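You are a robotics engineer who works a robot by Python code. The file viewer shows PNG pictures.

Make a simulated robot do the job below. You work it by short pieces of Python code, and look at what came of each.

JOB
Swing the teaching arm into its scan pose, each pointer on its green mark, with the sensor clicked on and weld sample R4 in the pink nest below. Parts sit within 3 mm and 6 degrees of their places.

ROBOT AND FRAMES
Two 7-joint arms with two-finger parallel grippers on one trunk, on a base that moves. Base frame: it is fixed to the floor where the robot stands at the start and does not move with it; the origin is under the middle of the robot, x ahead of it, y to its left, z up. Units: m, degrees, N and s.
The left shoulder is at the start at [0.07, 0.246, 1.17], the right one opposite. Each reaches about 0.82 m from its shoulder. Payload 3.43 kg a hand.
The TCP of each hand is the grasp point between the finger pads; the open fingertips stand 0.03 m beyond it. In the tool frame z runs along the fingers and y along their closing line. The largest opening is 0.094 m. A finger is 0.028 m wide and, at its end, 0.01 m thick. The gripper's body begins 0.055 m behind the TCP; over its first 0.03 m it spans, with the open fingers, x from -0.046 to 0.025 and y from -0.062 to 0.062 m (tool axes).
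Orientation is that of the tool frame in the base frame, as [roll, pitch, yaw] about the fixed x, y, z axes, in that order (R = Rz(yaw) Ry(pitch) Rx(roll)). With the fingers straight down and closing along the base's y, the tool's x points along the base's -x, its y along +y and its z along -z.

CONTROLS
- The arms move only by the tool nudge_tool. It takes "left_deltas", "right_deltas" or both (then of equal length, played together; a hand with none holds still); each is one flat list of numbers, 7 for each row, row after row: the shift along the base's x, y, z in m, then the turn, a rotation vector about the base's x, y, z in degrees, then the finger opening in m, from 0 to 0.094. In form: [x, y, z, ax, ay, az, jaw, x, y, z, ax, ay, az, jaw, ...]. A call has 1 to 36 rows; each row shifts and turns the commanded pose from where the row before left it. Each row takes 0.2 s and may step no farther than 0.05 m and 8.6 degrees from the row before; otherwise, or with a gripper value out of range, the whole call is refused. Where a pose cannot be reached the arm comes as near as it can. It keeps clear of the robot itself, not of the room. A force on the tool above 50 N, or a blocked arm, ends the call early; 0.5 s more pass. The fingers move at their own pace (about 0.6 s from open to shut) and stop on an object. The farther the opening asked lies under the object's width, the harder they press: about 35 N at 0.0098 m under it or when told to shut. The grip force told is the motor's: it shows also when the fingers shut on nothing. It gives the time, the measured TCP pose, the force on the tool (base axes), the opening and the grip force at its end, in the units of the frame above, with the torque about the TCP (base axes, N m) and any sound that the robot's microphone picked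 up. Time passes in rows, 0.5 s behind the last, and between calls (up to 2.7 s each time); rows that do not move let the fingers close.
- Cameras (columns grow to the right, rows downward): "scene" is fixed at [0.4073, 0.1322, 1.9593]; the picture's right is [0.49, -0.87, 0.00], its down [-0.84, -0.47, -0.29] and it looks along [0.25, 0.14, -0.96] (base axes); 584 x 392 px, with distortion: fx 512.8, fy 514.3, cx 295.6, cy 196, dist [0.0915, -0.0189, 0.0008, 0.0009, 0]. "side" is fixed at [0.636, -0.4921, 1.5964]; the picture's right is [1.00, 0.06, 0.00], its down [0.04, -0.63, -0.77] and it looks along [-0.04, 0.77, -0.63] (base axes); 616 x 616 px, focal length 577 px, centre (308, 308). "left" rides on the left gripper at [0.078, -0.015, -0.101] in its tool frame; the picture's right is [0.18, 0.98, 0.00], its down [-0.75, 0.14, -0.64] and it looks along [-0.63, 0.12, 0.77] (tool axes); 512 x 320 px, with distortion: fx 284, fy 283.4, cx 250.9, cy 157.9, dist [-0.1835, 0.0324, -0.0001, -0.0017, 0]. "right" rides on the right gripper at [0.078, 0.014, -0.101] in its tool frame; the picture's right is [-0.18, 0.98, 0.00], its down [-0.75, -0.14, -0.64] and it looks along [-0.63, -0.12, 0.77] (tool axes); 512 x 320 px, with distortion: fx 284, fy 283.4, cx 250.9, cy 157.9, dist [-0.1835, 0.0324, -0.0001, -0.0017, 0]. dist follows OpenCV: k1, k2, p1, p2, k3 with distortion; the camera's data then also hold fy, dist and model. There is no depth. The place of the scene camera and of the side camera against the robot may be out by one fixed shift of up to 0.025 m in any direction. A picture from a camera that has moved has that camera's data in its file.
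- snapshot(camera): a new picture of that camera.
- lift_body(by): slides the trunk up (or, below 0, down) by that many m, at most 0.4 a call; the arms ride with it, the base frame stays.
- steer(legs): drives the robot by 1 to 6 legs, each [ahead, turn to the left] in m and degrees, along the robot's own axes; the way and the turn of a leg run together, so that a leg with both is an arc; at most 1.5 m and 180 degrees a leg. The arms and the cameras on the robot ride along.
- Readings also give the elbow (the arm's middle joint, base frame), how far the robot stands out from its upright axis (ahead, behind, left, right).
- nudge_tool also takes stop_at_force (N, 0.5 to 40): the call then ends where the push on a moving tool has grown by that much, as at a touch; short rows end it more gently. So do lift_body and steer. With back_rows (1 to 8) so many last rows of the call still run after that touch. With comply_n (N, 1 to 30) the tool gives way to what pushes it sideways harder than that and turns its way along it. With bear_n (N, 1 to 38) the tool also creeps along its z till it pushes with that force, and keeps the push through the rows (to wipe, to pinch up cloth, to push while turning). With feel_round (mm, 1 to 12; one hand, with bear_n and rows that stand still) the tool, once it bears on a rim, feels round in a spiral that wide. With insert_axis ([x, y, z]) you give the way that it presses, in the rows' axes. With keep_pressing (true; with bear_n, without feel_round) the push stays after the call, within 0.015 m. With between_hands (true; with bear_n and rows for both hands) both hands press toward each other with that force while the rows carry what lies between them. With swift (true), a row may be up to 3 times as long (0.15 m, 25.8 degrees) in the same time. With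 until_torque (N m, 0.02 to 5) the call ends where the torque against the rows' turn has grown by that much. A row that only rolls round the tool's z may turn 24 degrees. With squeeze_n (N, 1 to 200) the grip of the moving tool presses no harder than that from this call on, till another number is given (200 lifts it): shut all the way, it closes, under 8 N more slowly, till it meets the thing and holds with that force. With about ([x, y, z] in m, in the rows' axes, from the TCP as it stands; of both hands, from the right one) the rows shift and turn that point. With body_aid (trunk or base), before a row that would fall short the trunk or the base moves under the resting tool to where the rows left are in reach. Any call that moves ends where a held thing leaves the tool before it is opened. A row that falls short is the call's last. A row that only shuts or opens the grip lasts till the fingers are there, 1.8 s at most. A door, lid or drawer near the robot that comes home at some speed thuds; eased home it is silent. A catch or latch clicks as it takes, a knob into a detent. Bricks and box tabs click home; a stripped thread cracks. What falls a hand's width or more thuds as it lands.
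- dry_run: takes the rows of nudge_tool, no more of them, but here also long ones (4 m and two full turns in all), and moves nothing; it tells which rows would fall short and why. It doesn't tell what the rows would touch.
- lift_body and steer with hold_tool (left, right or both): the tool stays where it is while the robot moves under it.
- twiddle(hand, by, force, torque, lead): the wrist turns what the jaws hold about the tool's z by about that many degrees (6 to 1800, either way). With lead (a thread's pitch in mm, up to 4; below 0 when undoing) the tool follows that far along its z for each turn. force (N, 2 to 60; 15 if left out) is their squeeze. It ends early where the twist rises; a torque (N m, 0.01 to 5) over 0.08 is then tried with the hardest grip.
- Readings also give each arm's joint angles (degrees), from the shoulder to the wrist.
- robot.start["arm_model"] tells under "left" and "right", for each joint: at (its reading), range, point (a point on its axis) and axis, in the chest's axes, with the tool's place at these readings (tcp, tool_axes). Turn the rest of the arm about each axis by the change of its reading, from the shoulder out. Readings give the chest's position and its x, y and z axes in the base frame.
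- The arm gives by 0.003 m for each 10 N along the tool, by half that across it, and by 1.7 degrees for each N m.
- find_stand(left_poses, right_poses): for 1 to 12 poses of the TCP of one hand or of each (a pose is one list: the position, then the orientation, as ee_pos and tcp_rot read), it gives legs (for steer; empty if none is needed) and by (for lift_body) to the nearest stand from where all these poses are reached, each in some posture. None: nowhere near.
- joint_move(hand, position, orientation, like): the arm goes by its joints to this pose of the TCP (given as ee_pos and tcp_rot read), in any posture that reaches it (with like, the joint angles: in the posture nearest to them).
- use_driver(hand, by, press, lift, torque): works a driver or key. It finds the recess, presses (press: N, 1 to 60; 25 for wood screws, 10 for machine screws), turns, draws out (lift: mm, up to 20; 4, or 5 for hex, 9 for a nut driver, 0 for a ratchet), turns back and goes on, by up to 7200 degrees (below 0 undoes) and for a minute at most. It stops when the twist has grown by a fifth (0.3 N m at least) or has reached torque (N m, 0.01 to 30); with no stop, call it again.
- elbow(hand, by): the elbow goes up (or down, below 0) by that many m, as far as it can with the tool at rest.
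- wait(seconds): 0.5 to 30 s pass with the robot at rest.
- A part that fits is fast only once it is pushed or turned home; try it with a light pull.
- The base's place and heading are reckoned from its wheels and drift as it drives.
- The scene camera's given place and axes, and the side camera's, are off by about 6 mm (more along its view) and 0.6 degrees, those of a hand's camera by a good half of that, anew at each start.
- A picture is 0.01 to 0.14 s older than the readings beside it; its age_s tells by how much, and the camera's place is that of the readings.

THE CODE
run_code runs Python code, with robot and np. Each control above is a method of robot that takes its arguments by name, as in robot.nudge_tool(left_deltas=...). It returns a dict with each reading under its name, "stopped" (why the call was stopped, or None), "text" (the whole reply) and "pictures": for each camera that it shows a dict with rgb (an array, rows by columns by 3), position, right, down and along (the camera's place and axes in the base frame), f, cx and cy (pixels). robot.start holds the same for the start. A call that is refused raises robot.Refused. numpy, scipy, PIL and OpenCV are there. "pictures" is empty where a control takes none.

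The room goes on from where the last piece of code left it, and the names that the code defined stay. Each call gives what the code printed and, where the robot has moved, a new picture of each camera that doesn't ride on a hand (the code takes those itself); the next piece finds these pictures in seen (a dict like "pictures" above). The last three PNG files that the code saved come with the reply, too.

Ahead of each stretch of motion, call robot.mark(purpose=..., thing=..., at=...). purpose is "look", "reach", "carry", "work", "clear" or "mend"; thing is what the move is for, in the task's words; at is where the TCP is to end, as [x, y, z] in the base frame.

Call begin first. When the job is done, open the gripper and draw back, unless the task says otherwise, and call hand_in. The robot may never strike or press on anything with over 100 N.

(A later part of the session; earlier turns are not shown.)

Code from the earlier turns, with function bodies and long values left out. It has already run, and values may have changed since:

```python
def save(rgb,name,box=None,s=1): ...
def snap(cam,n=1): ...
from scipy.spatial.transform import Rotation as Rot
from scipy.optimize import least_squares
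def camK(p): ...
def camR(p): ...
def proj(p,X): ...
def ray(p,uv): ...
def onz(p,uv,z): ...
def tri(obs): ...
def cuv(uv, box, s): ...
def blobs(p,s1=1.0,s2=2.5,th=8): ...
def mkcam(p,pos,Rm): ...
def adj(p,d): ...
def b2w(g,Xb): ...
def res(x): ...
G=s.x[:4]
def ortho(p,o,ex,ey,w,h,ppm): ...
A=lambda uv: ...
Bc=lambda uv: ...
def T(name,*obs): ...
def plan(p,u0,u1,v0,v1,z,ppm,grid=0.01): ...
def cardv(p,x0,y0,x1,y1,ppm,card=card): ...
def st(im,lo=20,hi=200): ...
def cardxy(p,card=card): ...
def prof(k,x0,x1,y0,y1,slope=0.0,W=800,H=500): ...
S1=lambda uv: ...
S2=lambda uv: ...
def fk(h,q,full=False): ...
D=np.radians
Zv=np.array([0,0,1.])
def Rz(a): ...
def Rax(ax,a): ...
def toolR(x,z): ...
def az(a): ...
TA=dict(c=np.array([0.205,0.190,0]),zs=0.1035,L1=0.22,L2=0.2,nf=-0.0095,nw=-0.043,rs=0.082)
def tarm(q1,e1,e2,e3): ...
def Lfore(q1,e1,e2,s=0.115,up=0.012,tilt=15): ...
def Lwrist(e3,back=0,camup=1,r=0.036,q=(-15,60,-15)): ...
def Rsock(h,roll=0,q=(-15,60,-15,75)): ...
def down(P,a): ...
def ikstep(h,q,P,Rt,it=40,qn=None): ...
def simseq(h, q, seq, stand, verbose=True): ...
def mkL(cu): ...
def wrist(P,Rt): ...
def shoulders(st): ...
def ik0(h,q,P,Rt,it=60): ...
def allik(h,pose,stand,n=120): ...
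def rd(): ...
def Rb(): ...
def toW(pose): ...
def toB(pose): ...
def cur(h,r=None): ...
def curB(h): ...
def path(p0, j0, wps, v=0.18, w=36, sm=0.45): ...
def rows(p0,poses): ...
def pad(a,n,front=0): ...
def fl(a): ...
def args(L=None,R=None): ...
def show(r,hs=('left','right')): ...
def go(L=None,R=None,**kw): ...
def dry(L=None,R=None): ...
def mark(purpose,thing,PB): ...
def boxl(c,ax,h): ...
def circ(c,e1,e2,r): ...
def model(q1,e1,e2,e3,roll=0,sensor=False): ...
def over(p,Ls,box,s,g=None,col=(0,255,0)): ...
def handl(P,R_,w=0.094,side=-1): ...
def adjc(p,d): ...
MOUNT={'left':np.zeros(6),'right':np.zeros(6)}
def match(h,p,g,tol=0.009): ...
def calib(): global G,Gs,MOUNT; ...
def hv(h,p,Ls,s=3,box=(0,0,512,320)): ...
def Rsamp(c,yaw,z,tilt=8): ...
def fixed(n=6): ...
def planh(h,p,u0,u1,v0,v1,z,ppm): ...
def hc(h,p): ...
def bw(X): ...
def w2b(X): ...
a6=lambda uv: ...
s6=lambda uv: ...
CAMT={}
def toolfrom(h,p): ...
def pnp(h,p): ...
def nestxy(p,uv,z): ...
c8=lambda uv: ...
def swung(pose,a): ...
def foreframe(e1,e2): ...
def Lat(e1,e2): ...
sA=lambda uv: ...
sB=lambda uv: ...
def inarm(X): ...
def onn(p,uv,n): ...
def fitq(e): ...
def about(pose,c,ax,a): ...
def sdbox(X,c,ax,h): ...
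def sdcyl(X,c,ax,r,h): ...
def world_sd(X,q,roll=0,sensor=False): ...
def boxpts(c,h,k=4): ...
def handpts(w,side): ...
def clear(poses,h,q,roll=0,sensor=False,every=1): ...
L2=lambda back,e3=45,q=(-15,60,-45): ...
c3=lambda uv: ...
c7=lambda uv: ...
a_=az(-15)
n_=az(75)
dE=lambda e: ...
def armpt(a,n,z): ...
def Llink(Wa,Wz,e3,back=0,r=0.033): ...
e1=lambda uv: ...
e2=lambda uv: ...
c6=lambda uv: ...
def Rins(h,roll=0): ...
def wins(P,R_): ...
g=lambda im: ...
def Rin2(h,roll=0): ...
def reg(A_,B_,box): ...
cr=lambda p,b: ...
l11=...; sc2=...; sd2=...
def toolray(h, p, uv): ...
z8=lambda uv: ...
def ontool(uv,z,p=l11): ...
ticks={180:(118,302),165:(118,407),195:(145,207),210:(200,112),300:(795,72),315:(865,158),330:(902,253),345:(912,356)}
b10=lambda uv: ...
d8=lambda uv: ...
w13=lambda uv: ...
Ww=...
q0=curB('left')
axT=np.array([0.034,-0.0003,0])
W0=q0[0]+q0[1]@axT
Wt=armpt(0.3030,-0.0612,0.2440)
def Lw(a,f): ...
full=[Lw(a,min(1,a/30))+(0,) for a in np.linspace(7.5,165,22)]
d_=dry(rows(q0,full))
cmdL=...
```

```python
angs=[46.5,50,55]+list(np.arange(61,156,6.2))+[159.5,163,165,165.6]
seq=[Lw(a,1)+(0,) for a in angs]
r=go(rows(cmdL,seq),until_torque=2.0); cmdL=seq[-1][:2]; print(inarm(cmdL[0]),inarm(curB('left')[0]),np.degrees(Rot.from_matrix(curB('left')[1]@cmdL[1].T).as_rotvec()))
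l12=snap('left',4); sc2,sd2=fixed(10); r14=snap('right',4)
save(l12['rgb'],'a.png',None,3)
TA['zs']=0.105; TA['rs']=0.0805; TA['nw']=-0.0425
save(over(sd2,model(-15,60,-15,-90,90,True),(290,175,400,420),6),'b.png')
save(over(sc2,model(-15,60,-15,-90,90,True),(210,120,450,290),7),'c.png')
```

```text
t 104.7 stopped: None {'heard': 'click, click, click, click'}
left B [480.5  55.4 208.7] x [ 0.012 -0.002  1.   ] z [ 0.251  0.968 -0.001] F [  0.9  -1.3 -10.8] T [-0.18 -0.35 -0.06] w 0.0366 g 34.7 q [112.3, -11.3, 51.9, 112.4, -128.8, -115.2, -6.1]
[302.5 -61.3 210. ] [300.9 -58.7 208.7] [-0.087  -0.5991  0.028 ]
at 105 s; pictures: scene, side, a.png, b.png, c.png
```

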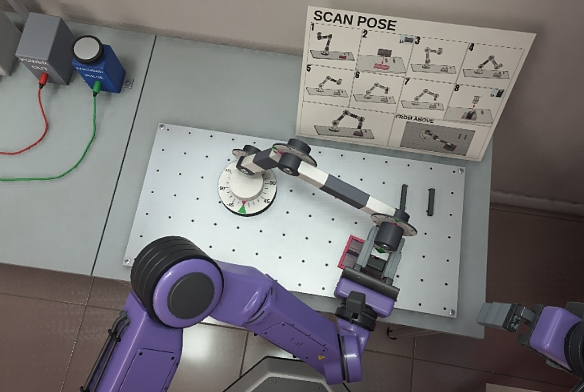

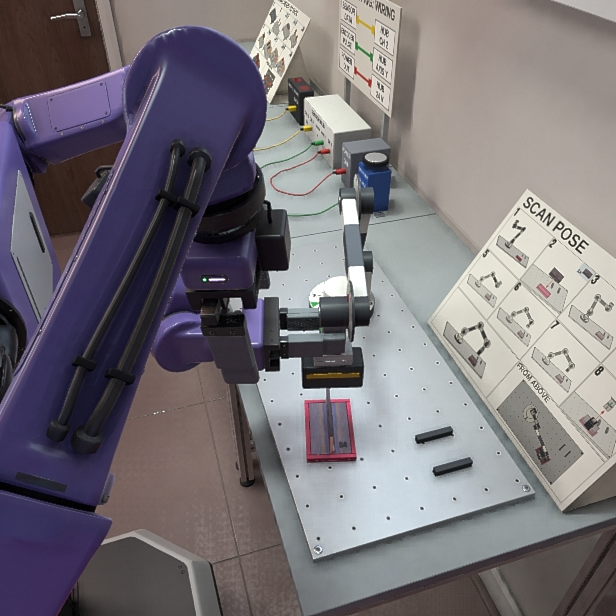

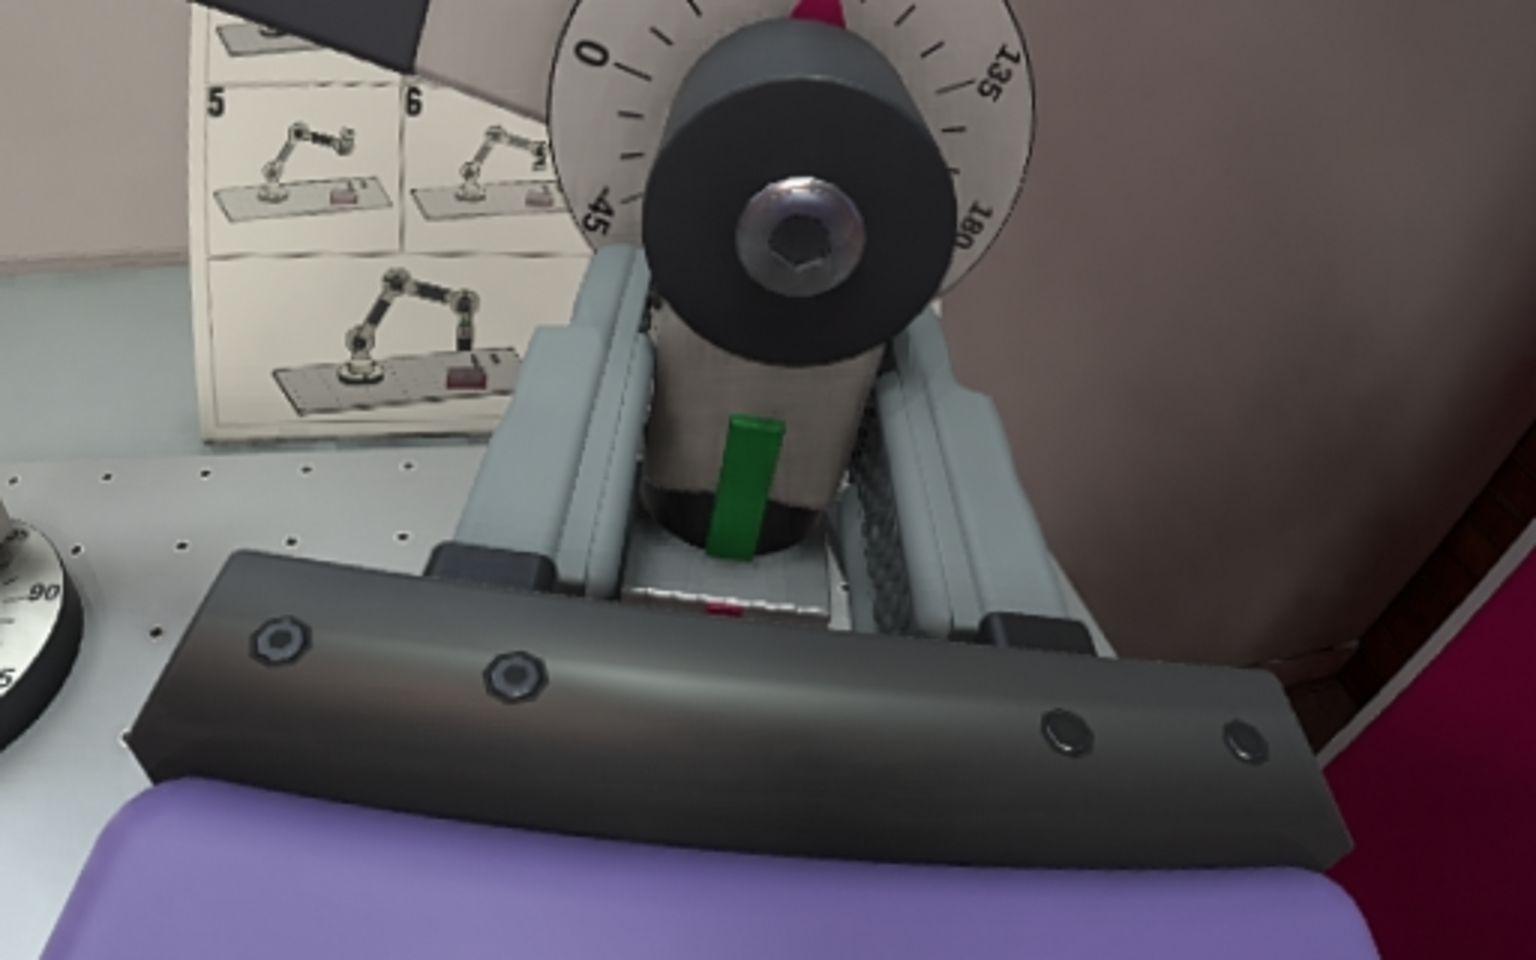

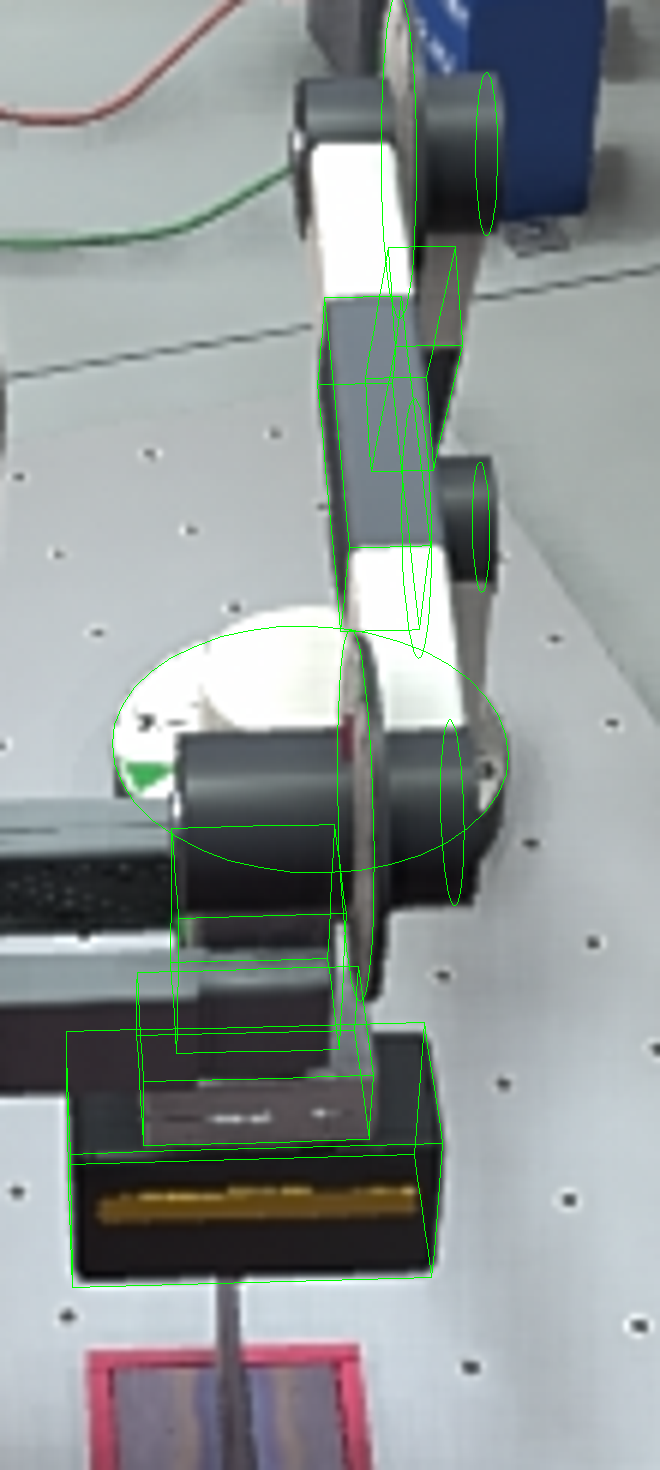

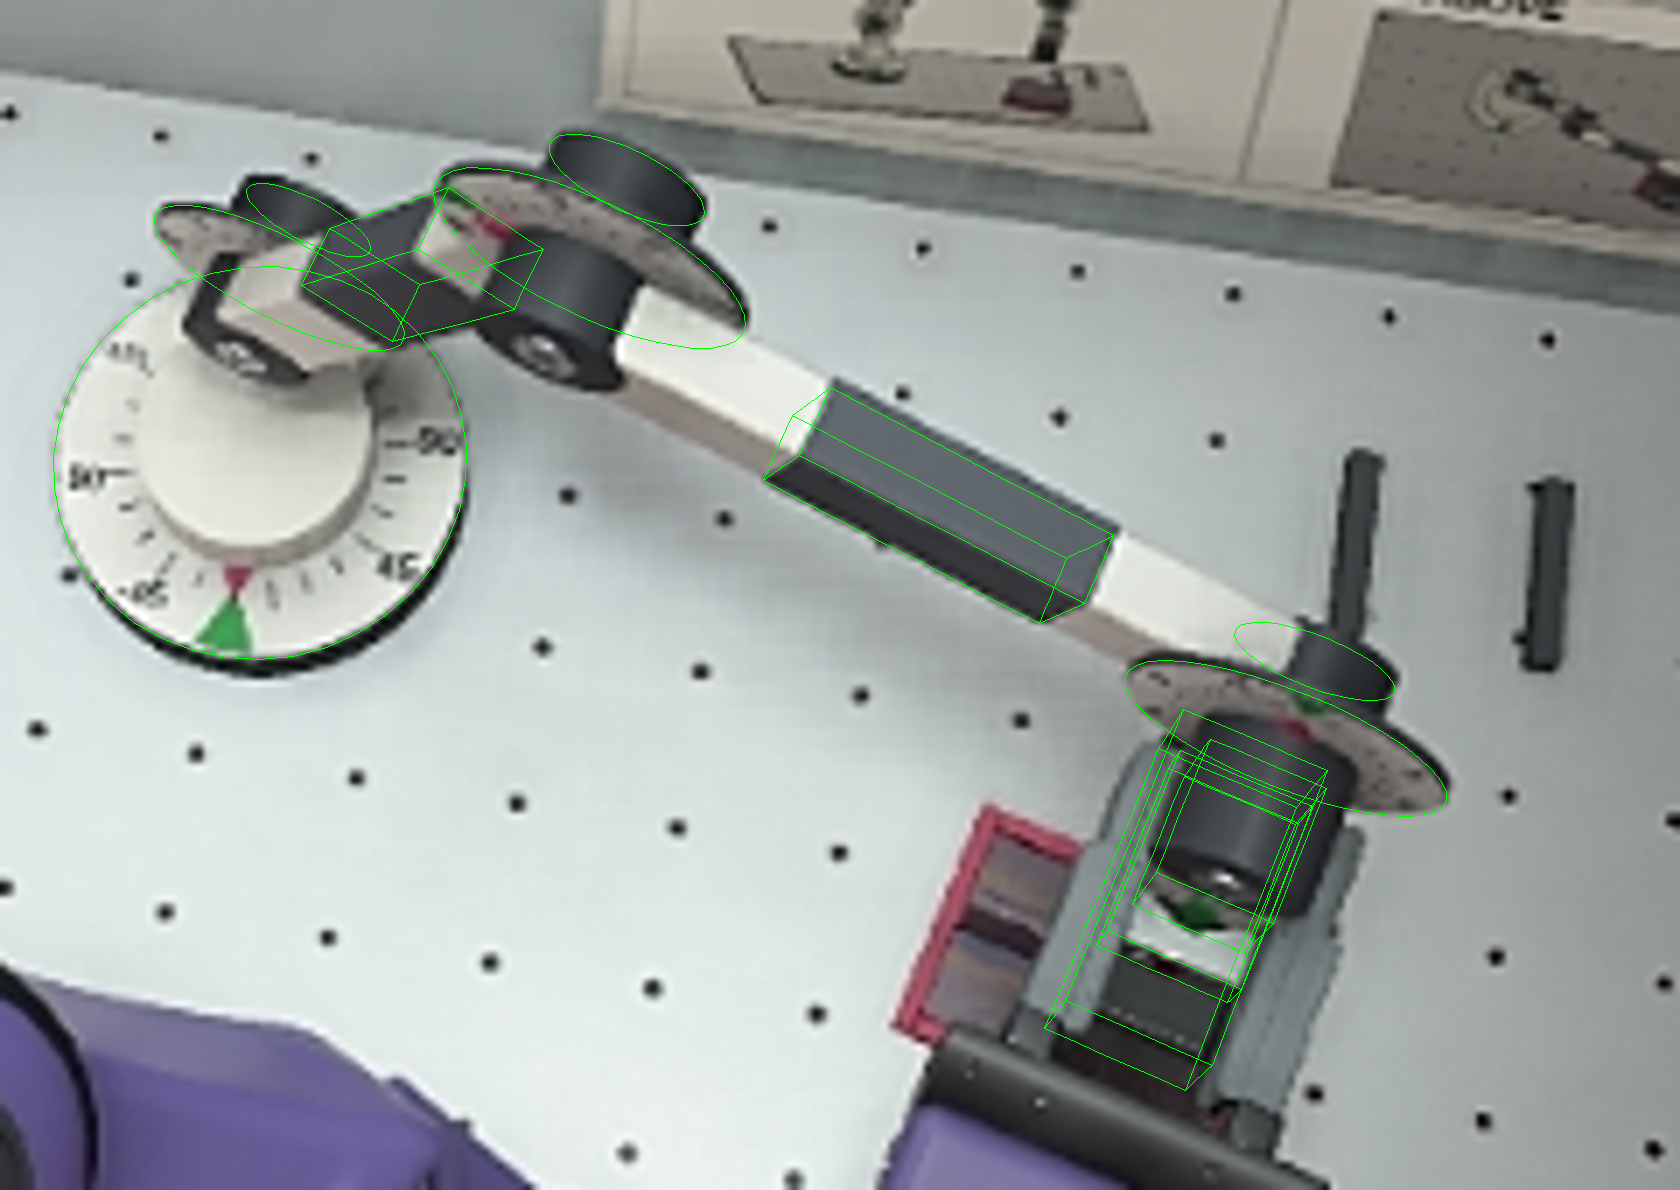

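```python
def dialfit(p,ticks,zz=0.038):
    Pt=np.array([ontool(u,zz,p)[:2] for u in ticks.values()]); A_=np.array(list(ticks))
    best=min((least_squares(lambda x:(x[:2]+0.0246*np.c_[np.cos(D(sg*A_+x[2])),np.sin(D(sg*A_+x[2]))]-Pt).ravel()*1000,[0.03,0,a0]) for sg in(1,-1) for a0 in(0,120,-120)),key=lambda s:s.cost)
    return best.x,best.cost
print('before',dialfit(l11,{k:z8(u) for k,u in ticks.items()}))
print('now',dialfit(l12,{k:c3(u) for k,u in {0:(651,78),-15:(643,116),-30:(643,155),15:(672,44),135:(938,93),120:(923,57),105:(897,26),150:(944,130)}.items()}))
print('pointer base',ontool(c3((790,18)),0.036,l12),ontool(c3((846,28)),0.036,l12))
print('green stripe',ontool(c3((757,418)),-0.002,l12),ontool(c3((730,558)),-0.002,l12),'roll pointer',ontool(c3((724,606)),-0.0095,l12))
save(r14['rgb'],'a.png',(330,0,512,150),8)
save(sc2['rgb'],'b.png',(366,200,424,250),22)
```

```text
before (array([ 0.0347, -0.0019, 90.2445]), np.float64(0.05952236376371953))
now (array([  0.0346,  -0.002 , -75.6377]), np.float64(0.16646231203415937))
pointer base [ 0.0542 -0.0064  0.036 ] [0.0544 0.0022 0.036 ]
green stripe [ 0.0066 -0.0027 -0.002 ] [-0.0224 -0.0018 -0.002 ] roll pointer [-0.0259 -0.002  -0.0095]
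at 105 s; pictures: a.png, b.png
```

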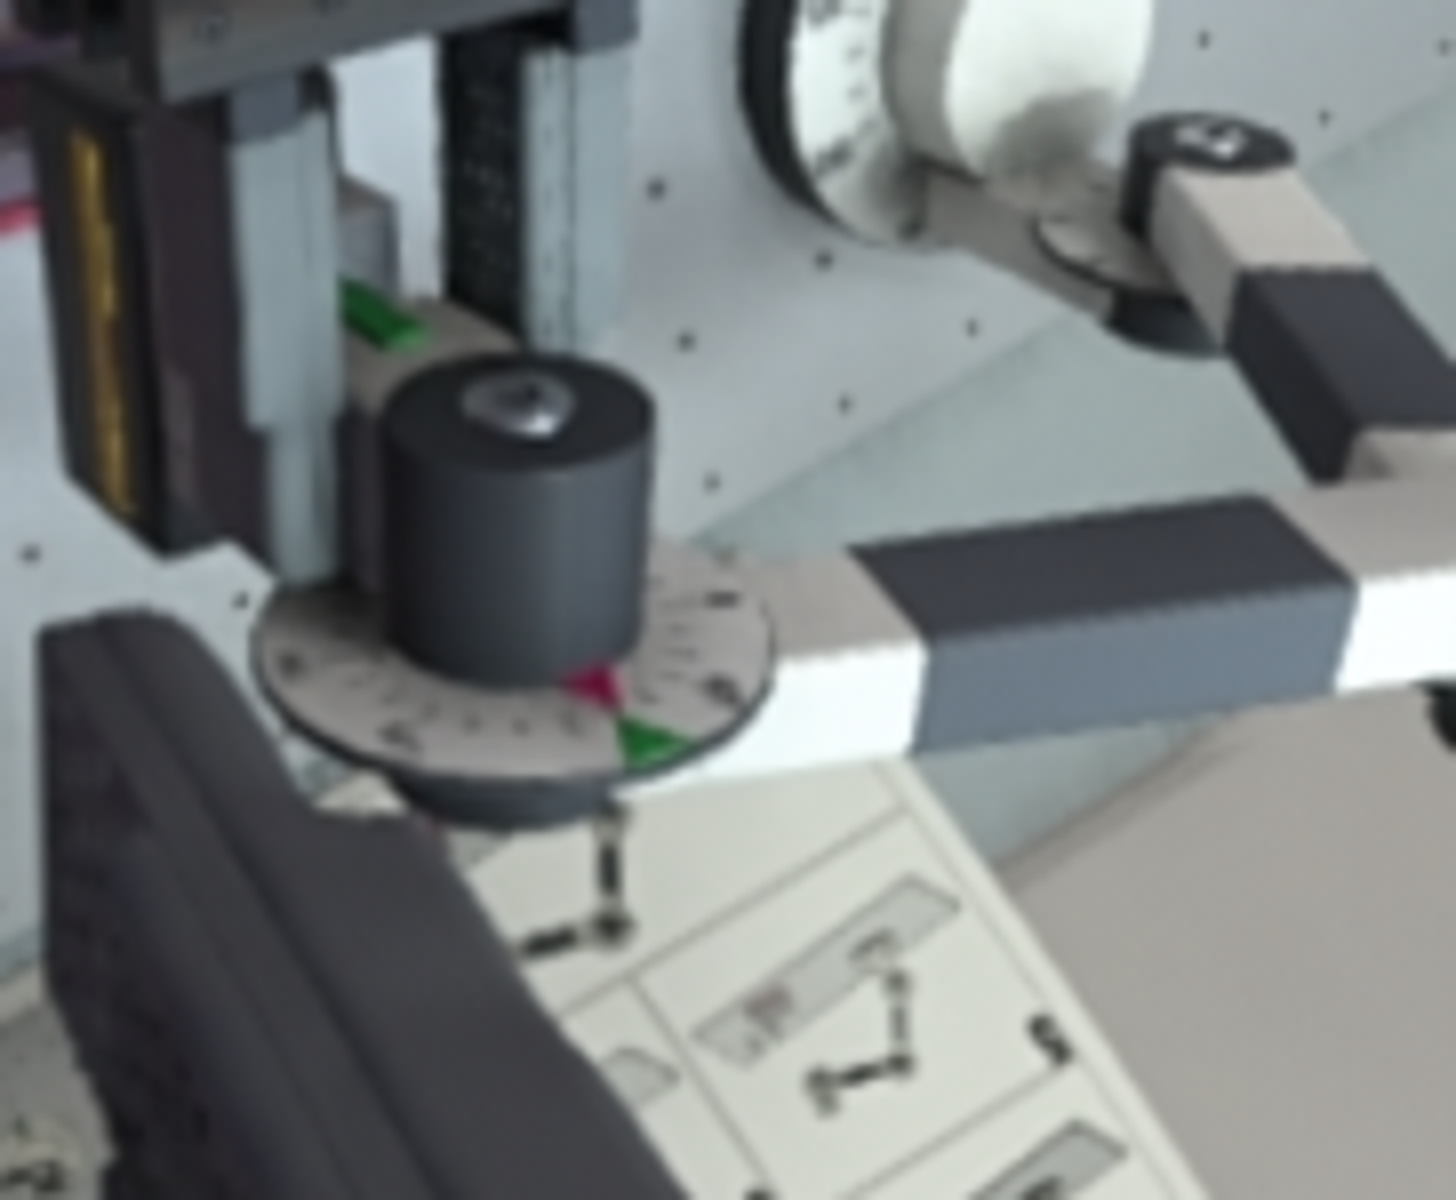

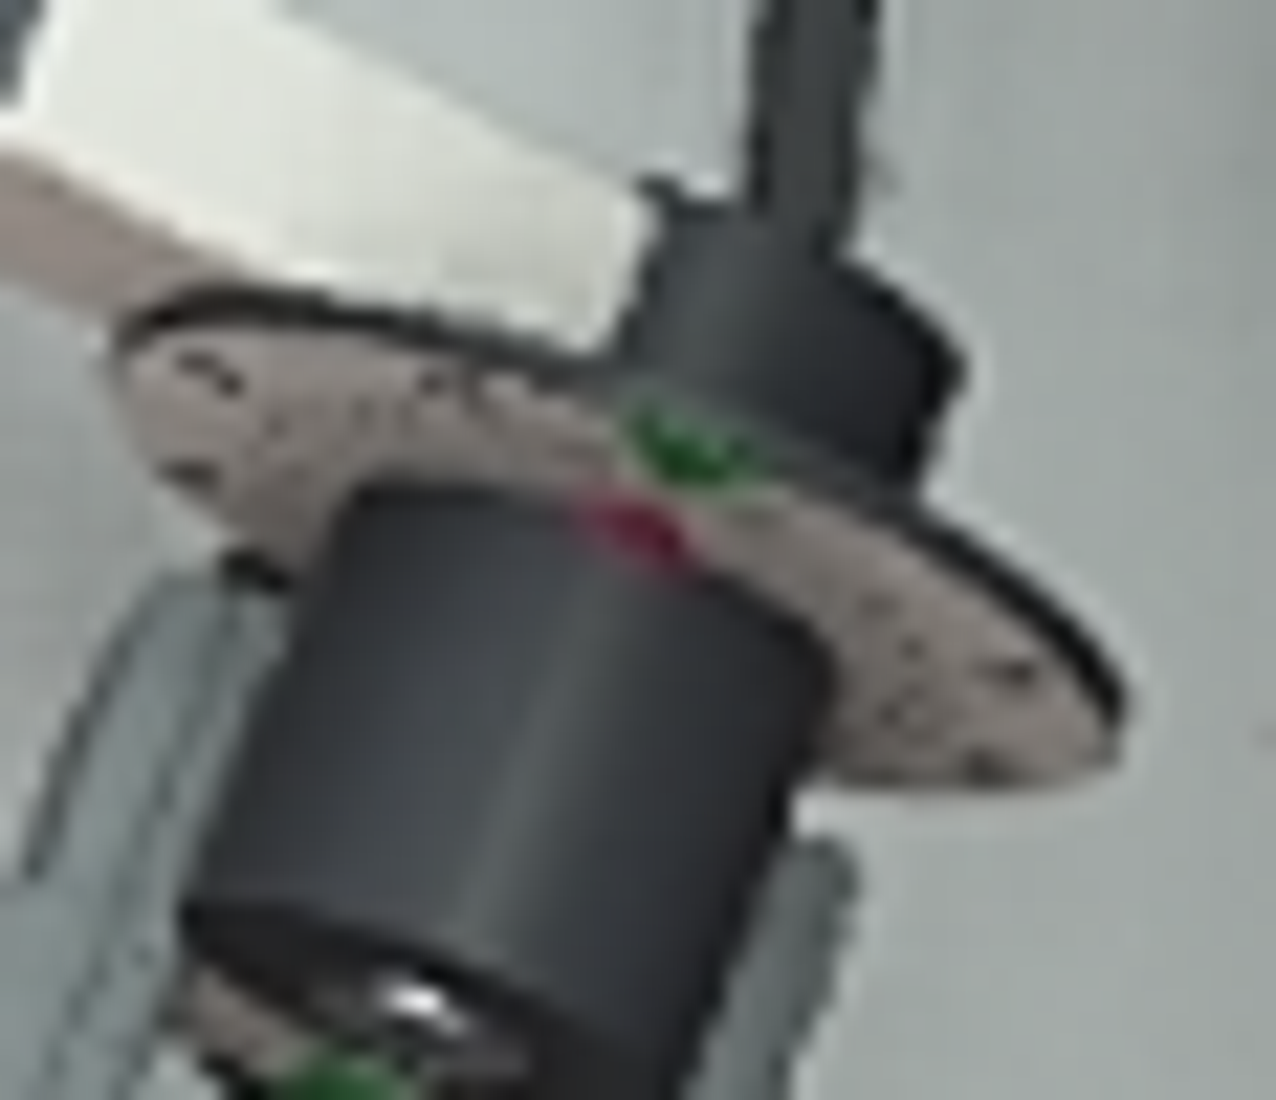

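```python
print(cmdL)
print(a_, n_, Zv)
print(curB('left'))
```

```text
(array([0.4814, 0.0525, 0.21  ]), array([[ 0.0224,  0.9676,  0.2516],
       [-0.0038, -0.2515,  0.9678],
       [ 0.9997, -0.0227, -0.0019]]))
[ 0.9659 -0.2588  0.    ] [0.2588 0.9659 0.    ] [0. 0. 1.]
(array([0.4805, 0.0554, 0.2087]), array([[ 0.012 ,  0.9679,  0.2511],
       [-0.0023, -0.2511,  0.968 ],
       [ 0.9999, -0.0122, -0.0008]]))
at 105 s; pictures: none, as the robot has not moved
```

```python
print(TA)
sc3,sd3=fixed(4)
save(sd3['rgb'],'a.png',(200,130,500,460),3)
save(sc3['rgb'],'b.png',(160,80,500,330),3)
pl=snap('left',3); save(pl['rgb'],'c.png',None,2)
```

```text
{'c': array([0.205, 0.19 , 0.   ]), 'zs': 0.105, 'L1': 0.22, 'L2': 0.2, 'nf': -0.0105, 'nw': -0.0425, 'rs': 0.0805}
at 105 s; pictures: a.png, b.png, c.png
```

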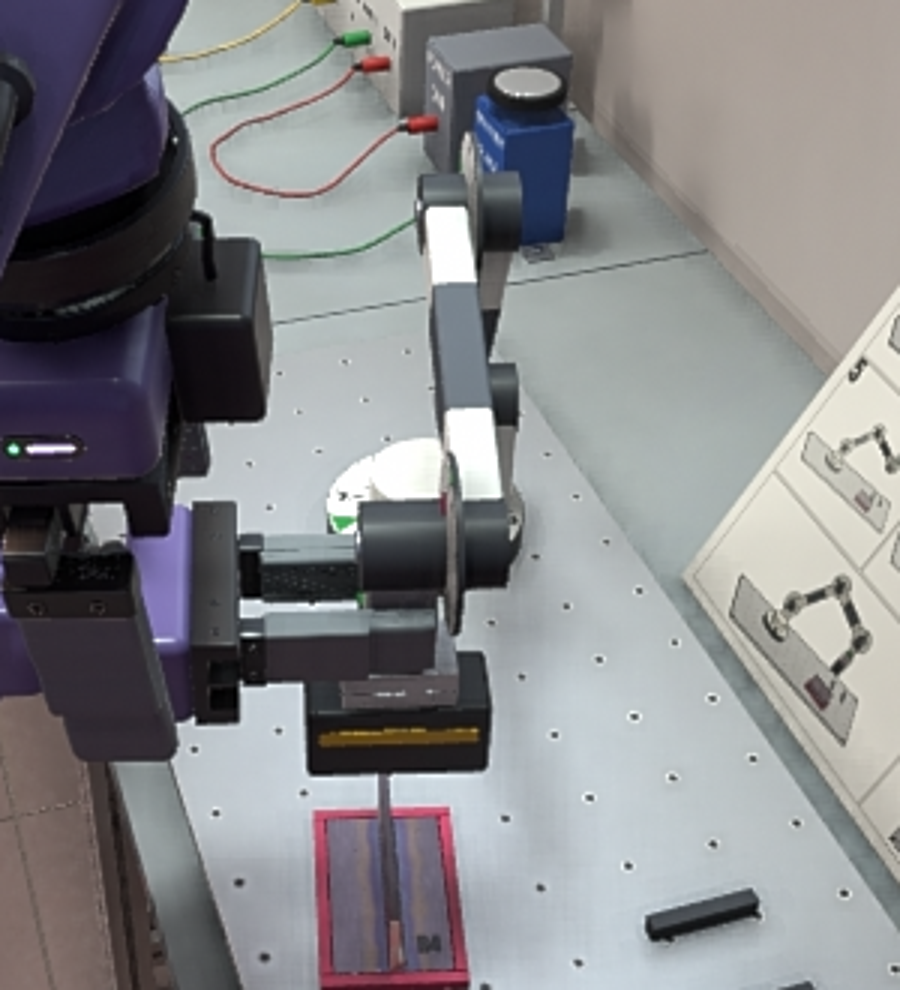

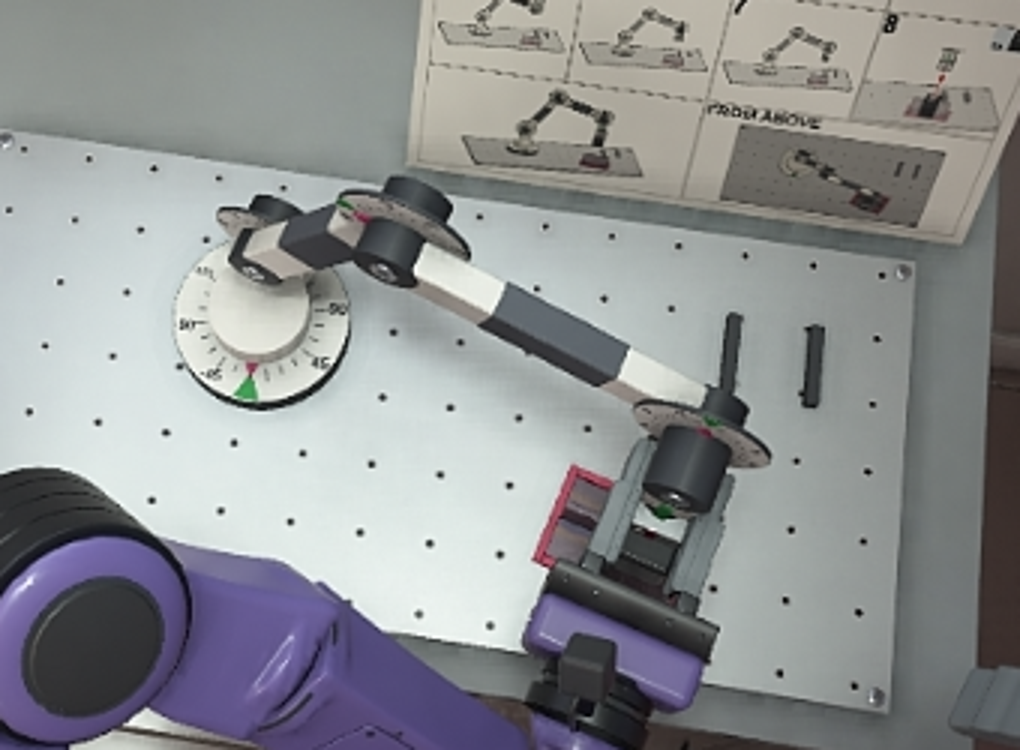

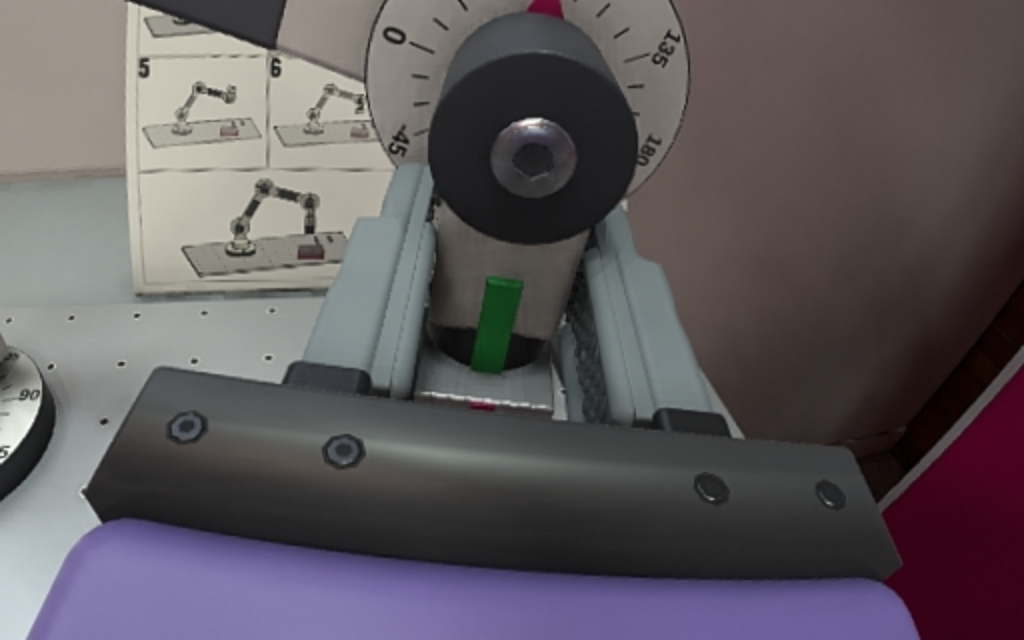

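```python
r=rd()
print({k:r[k] for k in r if 'elbow' in k or 'chest' in k or 'stand' in k or 'base' in k})
def w2B(X): return Rb().T@(np.array(X)-G[:3])
print('Lelbow',inarm(w2B(r['left_elbow'])) if 'left_elbow' in r else None)
print([k for k in r])
```

```text
{'left_elbow': [0.3953, 0.3098, 1.3198], 'right_elbow': [0.449, -0.4168, 1.2997], 'stands out': [0.494, 0.272, 0.31, 0.596], 'chest position': [0.1482, 0.028, 1.2315], 'chest axes': [[0.927, 0.3751, -0.0007], [-0.3751, 0.927, 0.0004], [0.0008, -0.0001, 1.0]]}
Lelbow [  64.9 -256.3  447.7]
['stopped', 'text', 'clock', 'left_ee_pos', 'left_tcp_rot', 'left_contact_force', 'left_ft_torque', 'left_width', 'left_grasp_force', 'left_joint angles', 'left_elbow', 'right_ee_pos', 'right_tcp_rot', 'right_contact_force', 'right_ft_torque', 'right_width', 'right_grasp_force', 'right_joint angles', 'right_elbow', "left joints allow a turn about the tool's z of", 'trunk travel left (down, up)', 'robot x, y, heading', 'stands out', 'chest position', 'chest axes', 'heard', 'pictures']
at 105 s; pictures: none, as the robot has not moved
```

```python
ch=np.array(r['chest position']); ax=np.array(r['chest axes'])
print('chest',inarm(w2B(ch)),'Lsh~',inarm(w2B(ch+0.246*ax[1])))
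P0,R0=cmdL
S=armpt(0,0,0.105)
def vis(P,R_):
    c=P+R_@np.array([0.078,-0.015,-0.101]); out=[]
    for rr in (0.024,0.03,0.038):
        X=S+n_*0.028+rr*(a_*np.cos(D(240))+Zv*np.sin(D(240)))
        dv=c-X; t=(0.005-0.028)/(dv@n_); Y=X+t*dv-S
        out.append(round(np.hypot(Y@a_,Y@Zv)*1000))
    d=R_.T@(X-c); rt=np.array([0.18,0.98,0]);dn=np.array([-0.75,0.14,-0.64]);al=np.array([-0.63,0.12,0.77])
    return inarm(c),out,np.round([250+284*(d@rt)/(d@al),158+284*(d@dn)/(d@al)]),round(np.linalg.norm(d),3)
def mk(a,n,z,yaw):
    pre=[(P0-Zv*0.0015,R0,0.030),(P0-Zv*0.003,R0,0.055),(P0-Zv*0.003,R0,0.058),(P0-Zv*0.003,R0,0.058)]
    Pa=P0-Zv*0.003
    Re=Rax(Zv,yaw)@R0
    return pre+path((Pa,R0),0.058,[((Pa-n_*0.065,R0),0.062,0.10),((armpt(a,n,z),Re),0.094,0.16)])
for c in [(0.2,-0.16,0.21,0),(0.12,-0.14,0.21,10),(0.05,-0.14,0.21,0),(0.05,-0.14,0.21,20),(0.0,-0.14,0.21,10),(0.1,-0.14,0.24,25),(0.0,-0.12,0.24,0)]:
    ps=mk(*c); print(c,vis(*ps[-1][:2])); dry(rows(cmdL,ps))
```

```text
chest [ 322.9 -528.2  359.4] Lsh~ [  87.4 -599.2  359.5]
(0.2, -0.16, 0.21, 0) (array([ 187.5, -260.9,  288.5]), [6, 9, 16], array([ 53., 117.]), np.float64(0.416))
13 rows: every row is in reach
(0.12, -0.14, 0.21, 10) (array([ 125.2, -241.6,  288.5]), [3, 9, 16], array([148., 129.]), np.float64(0.375))
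16 rows: every row is in reach
(0.05, -0.14, 0.21, 0) (array([  37.5, -240.9,  288.5]), [8, 13, 20], array([176., 144.]), np.float64(0.35))
18 rows: every row is in reach
(0.05, -0.14, 0.21, 20) (array([  72.8, -239.1,  288.5]), [6, 11, 18], array([228., 144.]), np.float64(0.356))
18 rows: every row is in reach
(0.0, -0.14, 0.21, 10) (array([   5.2, -241.6,  288.5]), [11, 16, 22], array([242., 152.]), np.float64(0.347))
19 rows: every row is in reach
(0.1, -0.14, 0.24, 25) (array([ 131.4, -236.8,  318.5]), [1, 6, 13], array([206., 149.]), np.float64(0.392))
16 rows: every row is in reach
(0.0, -0.12, 0.24, 0) (array([ -12.5, -220.9,  318.5]), [12, 15, 21], array([215., 178.]), np.float64(0.35))
20 rows: every row is in reach
at 105 s; pictures: scene, side
```

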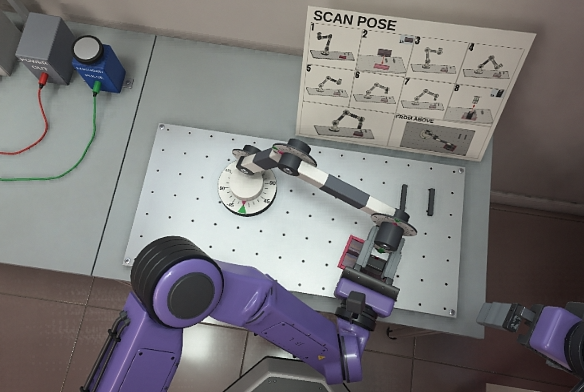

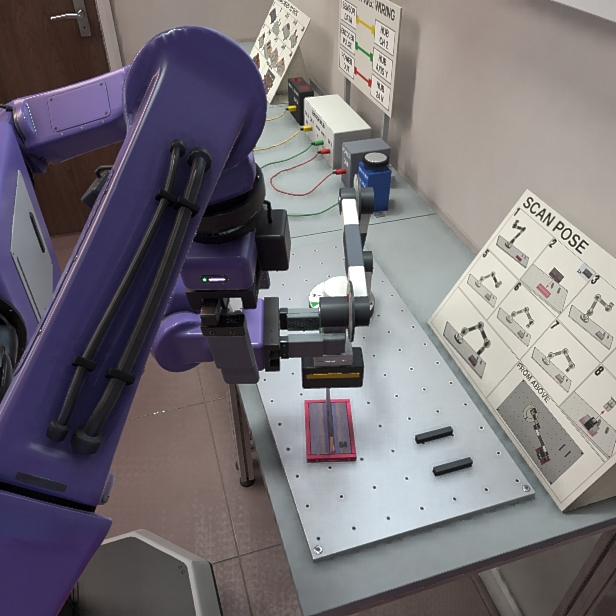

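```python
P0,R0=cmdL
Pa=P0-Zv*0.002
Pe=armpt(0.235,-0.185,0.235)
ps=[(P0-Zv*0.0015,R0,0.030),(Pa,R0,0.056),(Pa,R0,0.056),(Pa,R0,0.056)]+path((Pa,R0),0.056,[((Pa-n_*0.062,R0),0.060,0.09),((Pe,R0),0.094,0.14)])
Lr=rows(cmdL,ps)
d_=dry(Lr)
clear(ps,'left',(-15,60,-15,-90),90,True,1)
print(Lr.round(4))
```

```text
14 rows: left hand would fall short: row 14 (row 14: the arm would meet the robot's body; short by 0.006 m and 0.0 degrees; the last pose is in reach with the trunk moved by -0.25 m; with body_aid the robot looks for a place from which the rows are in reach)
0 [302.5 -61.3 208.5] ['fing-link -3', 'body-sensor 38', 'cam-whub 88', 'wrist-sensor 126']
1 [302.5 -61.3 208. ] ['fing-wdisk 6', 'body-sensor 38', 'cam-whub 88', 'wrist-sensor 126']
2 [302.5 -61.3 208. ] ['fing-wdisk 6', 'body-sensor 38', 'cam-whub 88', 'wrist-sensor 126']
3 [302.5 -61.3 208. ] ['fing-wdisk 6', 'body-sensor 38', 'cam-whub 88', 'wrist-sensor 126']
4 [302.5 -65.2 208. ] ['fing-link 9', 'body-sensor 41', 'cam-whub 92', 'wrist-sensor 130']
5 [302.5 -74.9 208. ] ['fing-link 9', 'body-sensor 50', 'cam-whub 102', 'wrist-sensor 140']
6 [302.5 -90.2 208. ] ['fing-link 10', 'body-sensor 64', 'cam-whub 117', 'wrist-sensor 155']
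7 [ 302.1 -106.6  208.2] ['fing-sock 15', 'body-sensor 79', 'cam-whub 133', 'wrist-board 165']
8 [ 296.5 -123.   210.4] ['fing-sock 27', 'body-sensor 96', 'cam-whub 150', 'wrist-board 167']
9 [ 284.3 -139.4  215.3] ['fing-sock 43', 'body-sensor 113', 'cam-whub 167', 'wrist-board 172']
10 [ 266.8 -155.9  222.3] ['fing-whub 60', 'body-sensor 130', 'cam-whub 186', 'wrist-board 179']
11 [ 250.1 -171.2  229. ] ['fing-whub 75', 'body-sensor 147', 'cam-whub 204', 'wrist-board 186']
12 [ 239.3 -181.1  233.3] ['fing-whub 85', 'body-sensor 157', 'cam-whub 217', 'wrist-board 190']
13 [ 235. -185.  235.] ['fing-whub 89', 'body-sensor 162', 'cam-whub 222', 'wrist-board 192']
[[ 0.      0.     -0.0015  0.      0.      0.      0.03  ]
 [ 0.      0.     -0.0005  0.      0.      0.      0.056 ]
 [ 0.      0.      0.      0.      0.      0.      0.056 ]
 [ 0.      0.      0.      0.      0.      0.      0.056 ]
 [-0.0039 -0.0004  0.     -0.     -0.      0.      0.0563]
 [-0.0097 -0.0009  0.      0.      0.      0.      0.0569]
 [-0.0152 -0.0014  0.      0.      0.      0.      0.0579]
 [-0.0164 -0.0011  0.0002  0.      0.      0.      0.0591]
 [-0.0169  0.0041  0.0022  0.      0.      0.      0.0627]
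 [-0.0175  0.0106  0.0049  0.      0.      0.      0.0691]
 [-0.018   0.0159  0.007   0.      0.      0.      0.078 ]
 [-0.0168  0.0153  0.0067  0.      0.      0.      0.0864]
 [-0.0108  0.0098  0.0043  0.      0.      0.      0.0918]
 [-0.0043  0.0039  0.0017  0.      0.      0.      0.094 ]]
at 105 s; pictures: scene, side
```

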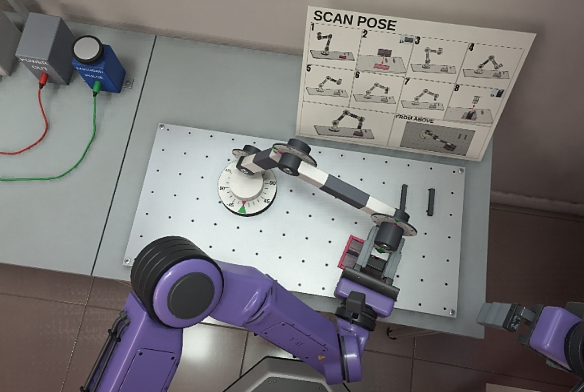

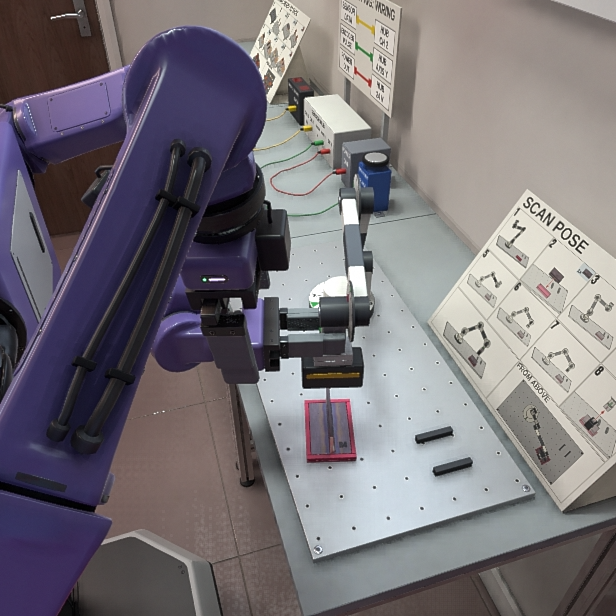

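```python
Pe=armpt(0.19,-0.15,0.22)
ps=[(Pa,R0,0.026),(Pa,R0,0.056),(Pa,R0,0.056),(Pa,R0,0.056)]+path((Pa,R0),0.056,[((Pa-n_*0.068,R0),0.060,0.09),((Pe,R0),0.094,0.15)])
Lr=rows(cmdL,ps)
d_=dry(Lr)
clear(ps,'left',(-15,60,-15,-90),90,True,1)
if 'every row is in reach' in d_['text']:
    mark('clear','teaching arm',Pe)
    r=go(Lr); cmdL=(Pe,R0)
    print(r['heard'])
    sc4,sd4=fixed(6)
    M=model(-15,60,-15,-90,90,True)
    save(over(sd4,M,(290,175,400,420),5,G),'a.png')
    save(over(sc4,M,(210,120,450,290),5,G),'b.png')
    pl=snap('left',4); save(pl['rgb'],'c.png',None,2)
```

```text
14 rows: every row is in reach
0 [302.5 -61.3 208. ] ['fing-link -5', 'body-sensor 38', 'cam-whub 88', 'wrist-sensor 126']
1 [302.5 -61.3 208. ] ['fing-wdisk 6', 'body-sensor 38', 'cam-whub 88', 'wrist-sensor 126']
2 [302.5 -61.3 208. ] ['fing-wdisk 6', 'body-sensor 38', 'cam-whub 88', 'wrist-sensor 126']
3 [302.5 -61.3 208. ] ['fing-wdisk 6', 'body-sensor 38', 'cam-whub 88', 'wrist-sensor 126']
4 [302.5 -65.8 208. ] ['fing-link 9', 'body-sensor 41', 'cam-whub 93', 'wrist-sensor 131']
5 [302.5 -77.1 208. ] ['fing-link 9', 'body-sensor 51', 'cam-whub 104', 'wrist-sensor 142']
6 [302.5 -94.3 208. ] ['fing-link 10', 'body-sensor 68', 'cam-whub 121', 'wrist-sensor 159']
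7 [ 302.  -111.8  208.1] ['fing-sock 18', 'body-sensor 84', 'cam-whub 139', 'wrist-board 165']
8 [ 292.9 -125.6  209. ] ['fing-sock 28', 'body-sensor 98', 'cam-whub 153', 'wrist-board 166']
9 [ 272.4 -134.6  211.2] ['fing-sock 37', 'body-sensor 107', 'cam-whub 163', 'wrist-board 168']
10 [ 243.8 -140.1  214.3] ['fing-sock 43', 'body-sensor 113', 'cam-whub 173', 'wrist-board 171']
11 [ 215.8 -145.3  217.3] ['fing-whub 52', 'body-sensor 119', 'cam-whub 187', 'wrist-board 174']
12 [ 197.4 -148.6  219.2] ['fing-whub 61', 'body-sensor 125', 'cam-whub 197', 'wrist-board 176']
13 [ 190. -150.  220.] ['fing-whub 66', 'body-sensor 128', 'cam-whub 202', 'wrist-board 177']
t 108.2 stopped: None {}
left B [349.3  -2.3 221.5] x [ 0.017 -0.002  1.   ] z [ 0.253  0.968 -0.003] F [0.  0.3 0.9] T [-0.04 -0.01 -0.01] w 0.094 g 0.1 q [117.6, 6.1, 43.0, 140.5, -129.2, -132.7, 8.4]
Traceback (most recent call last):
  File "code71", line 9, in <module>
    print(r['heard'])
          ~^^^^^^^^^
KeyError: 'heard'
at 108 s; pictures: scene, side
```

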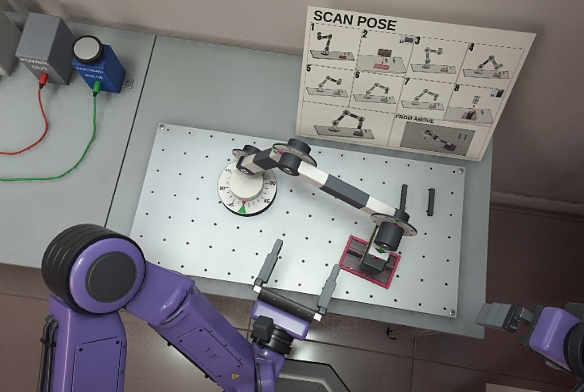

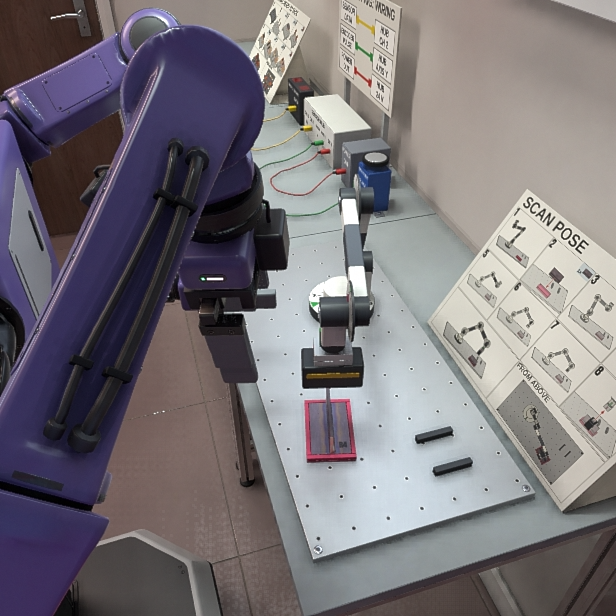

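```python
sc4,sd4=fixed(8)
M=model(-15,60,-15,-90,90,True)
save(over(sd4,M,(290,175,400,470),4,G),'a.png')
save(over(sc4,M,(210,120,450,300),5,G),'b.png')
pl=snap('left',6); save(np.hstack([hv('left',pl,M,2)]),'c.png')
for nm,A,B,box in(('side sensor',sd3,sd4,(335,345,368,392)),('side whub',sd3,sd4,(335,290,372,330)),('scene whub',sc3,sc4,(380,205,420,238)),('scene elbow',sc3,sc4,(270,135,320,175))):
    try: print(nm,reg(A['rgb'],B['rgb'],box))
    except Exception as e:
        try: print(nm,reg(A,B,box))
        except Exception as e2: print(e,e2)
```

```text
side sensor [ 0.01 -0.01]
side whub [ 0.04 -0.06]
scene whub [ 0.01 -0.05]
scene elbow [ 0.01 -0.02]
at 108 s; pictures: a.png, b.png, c.png
```

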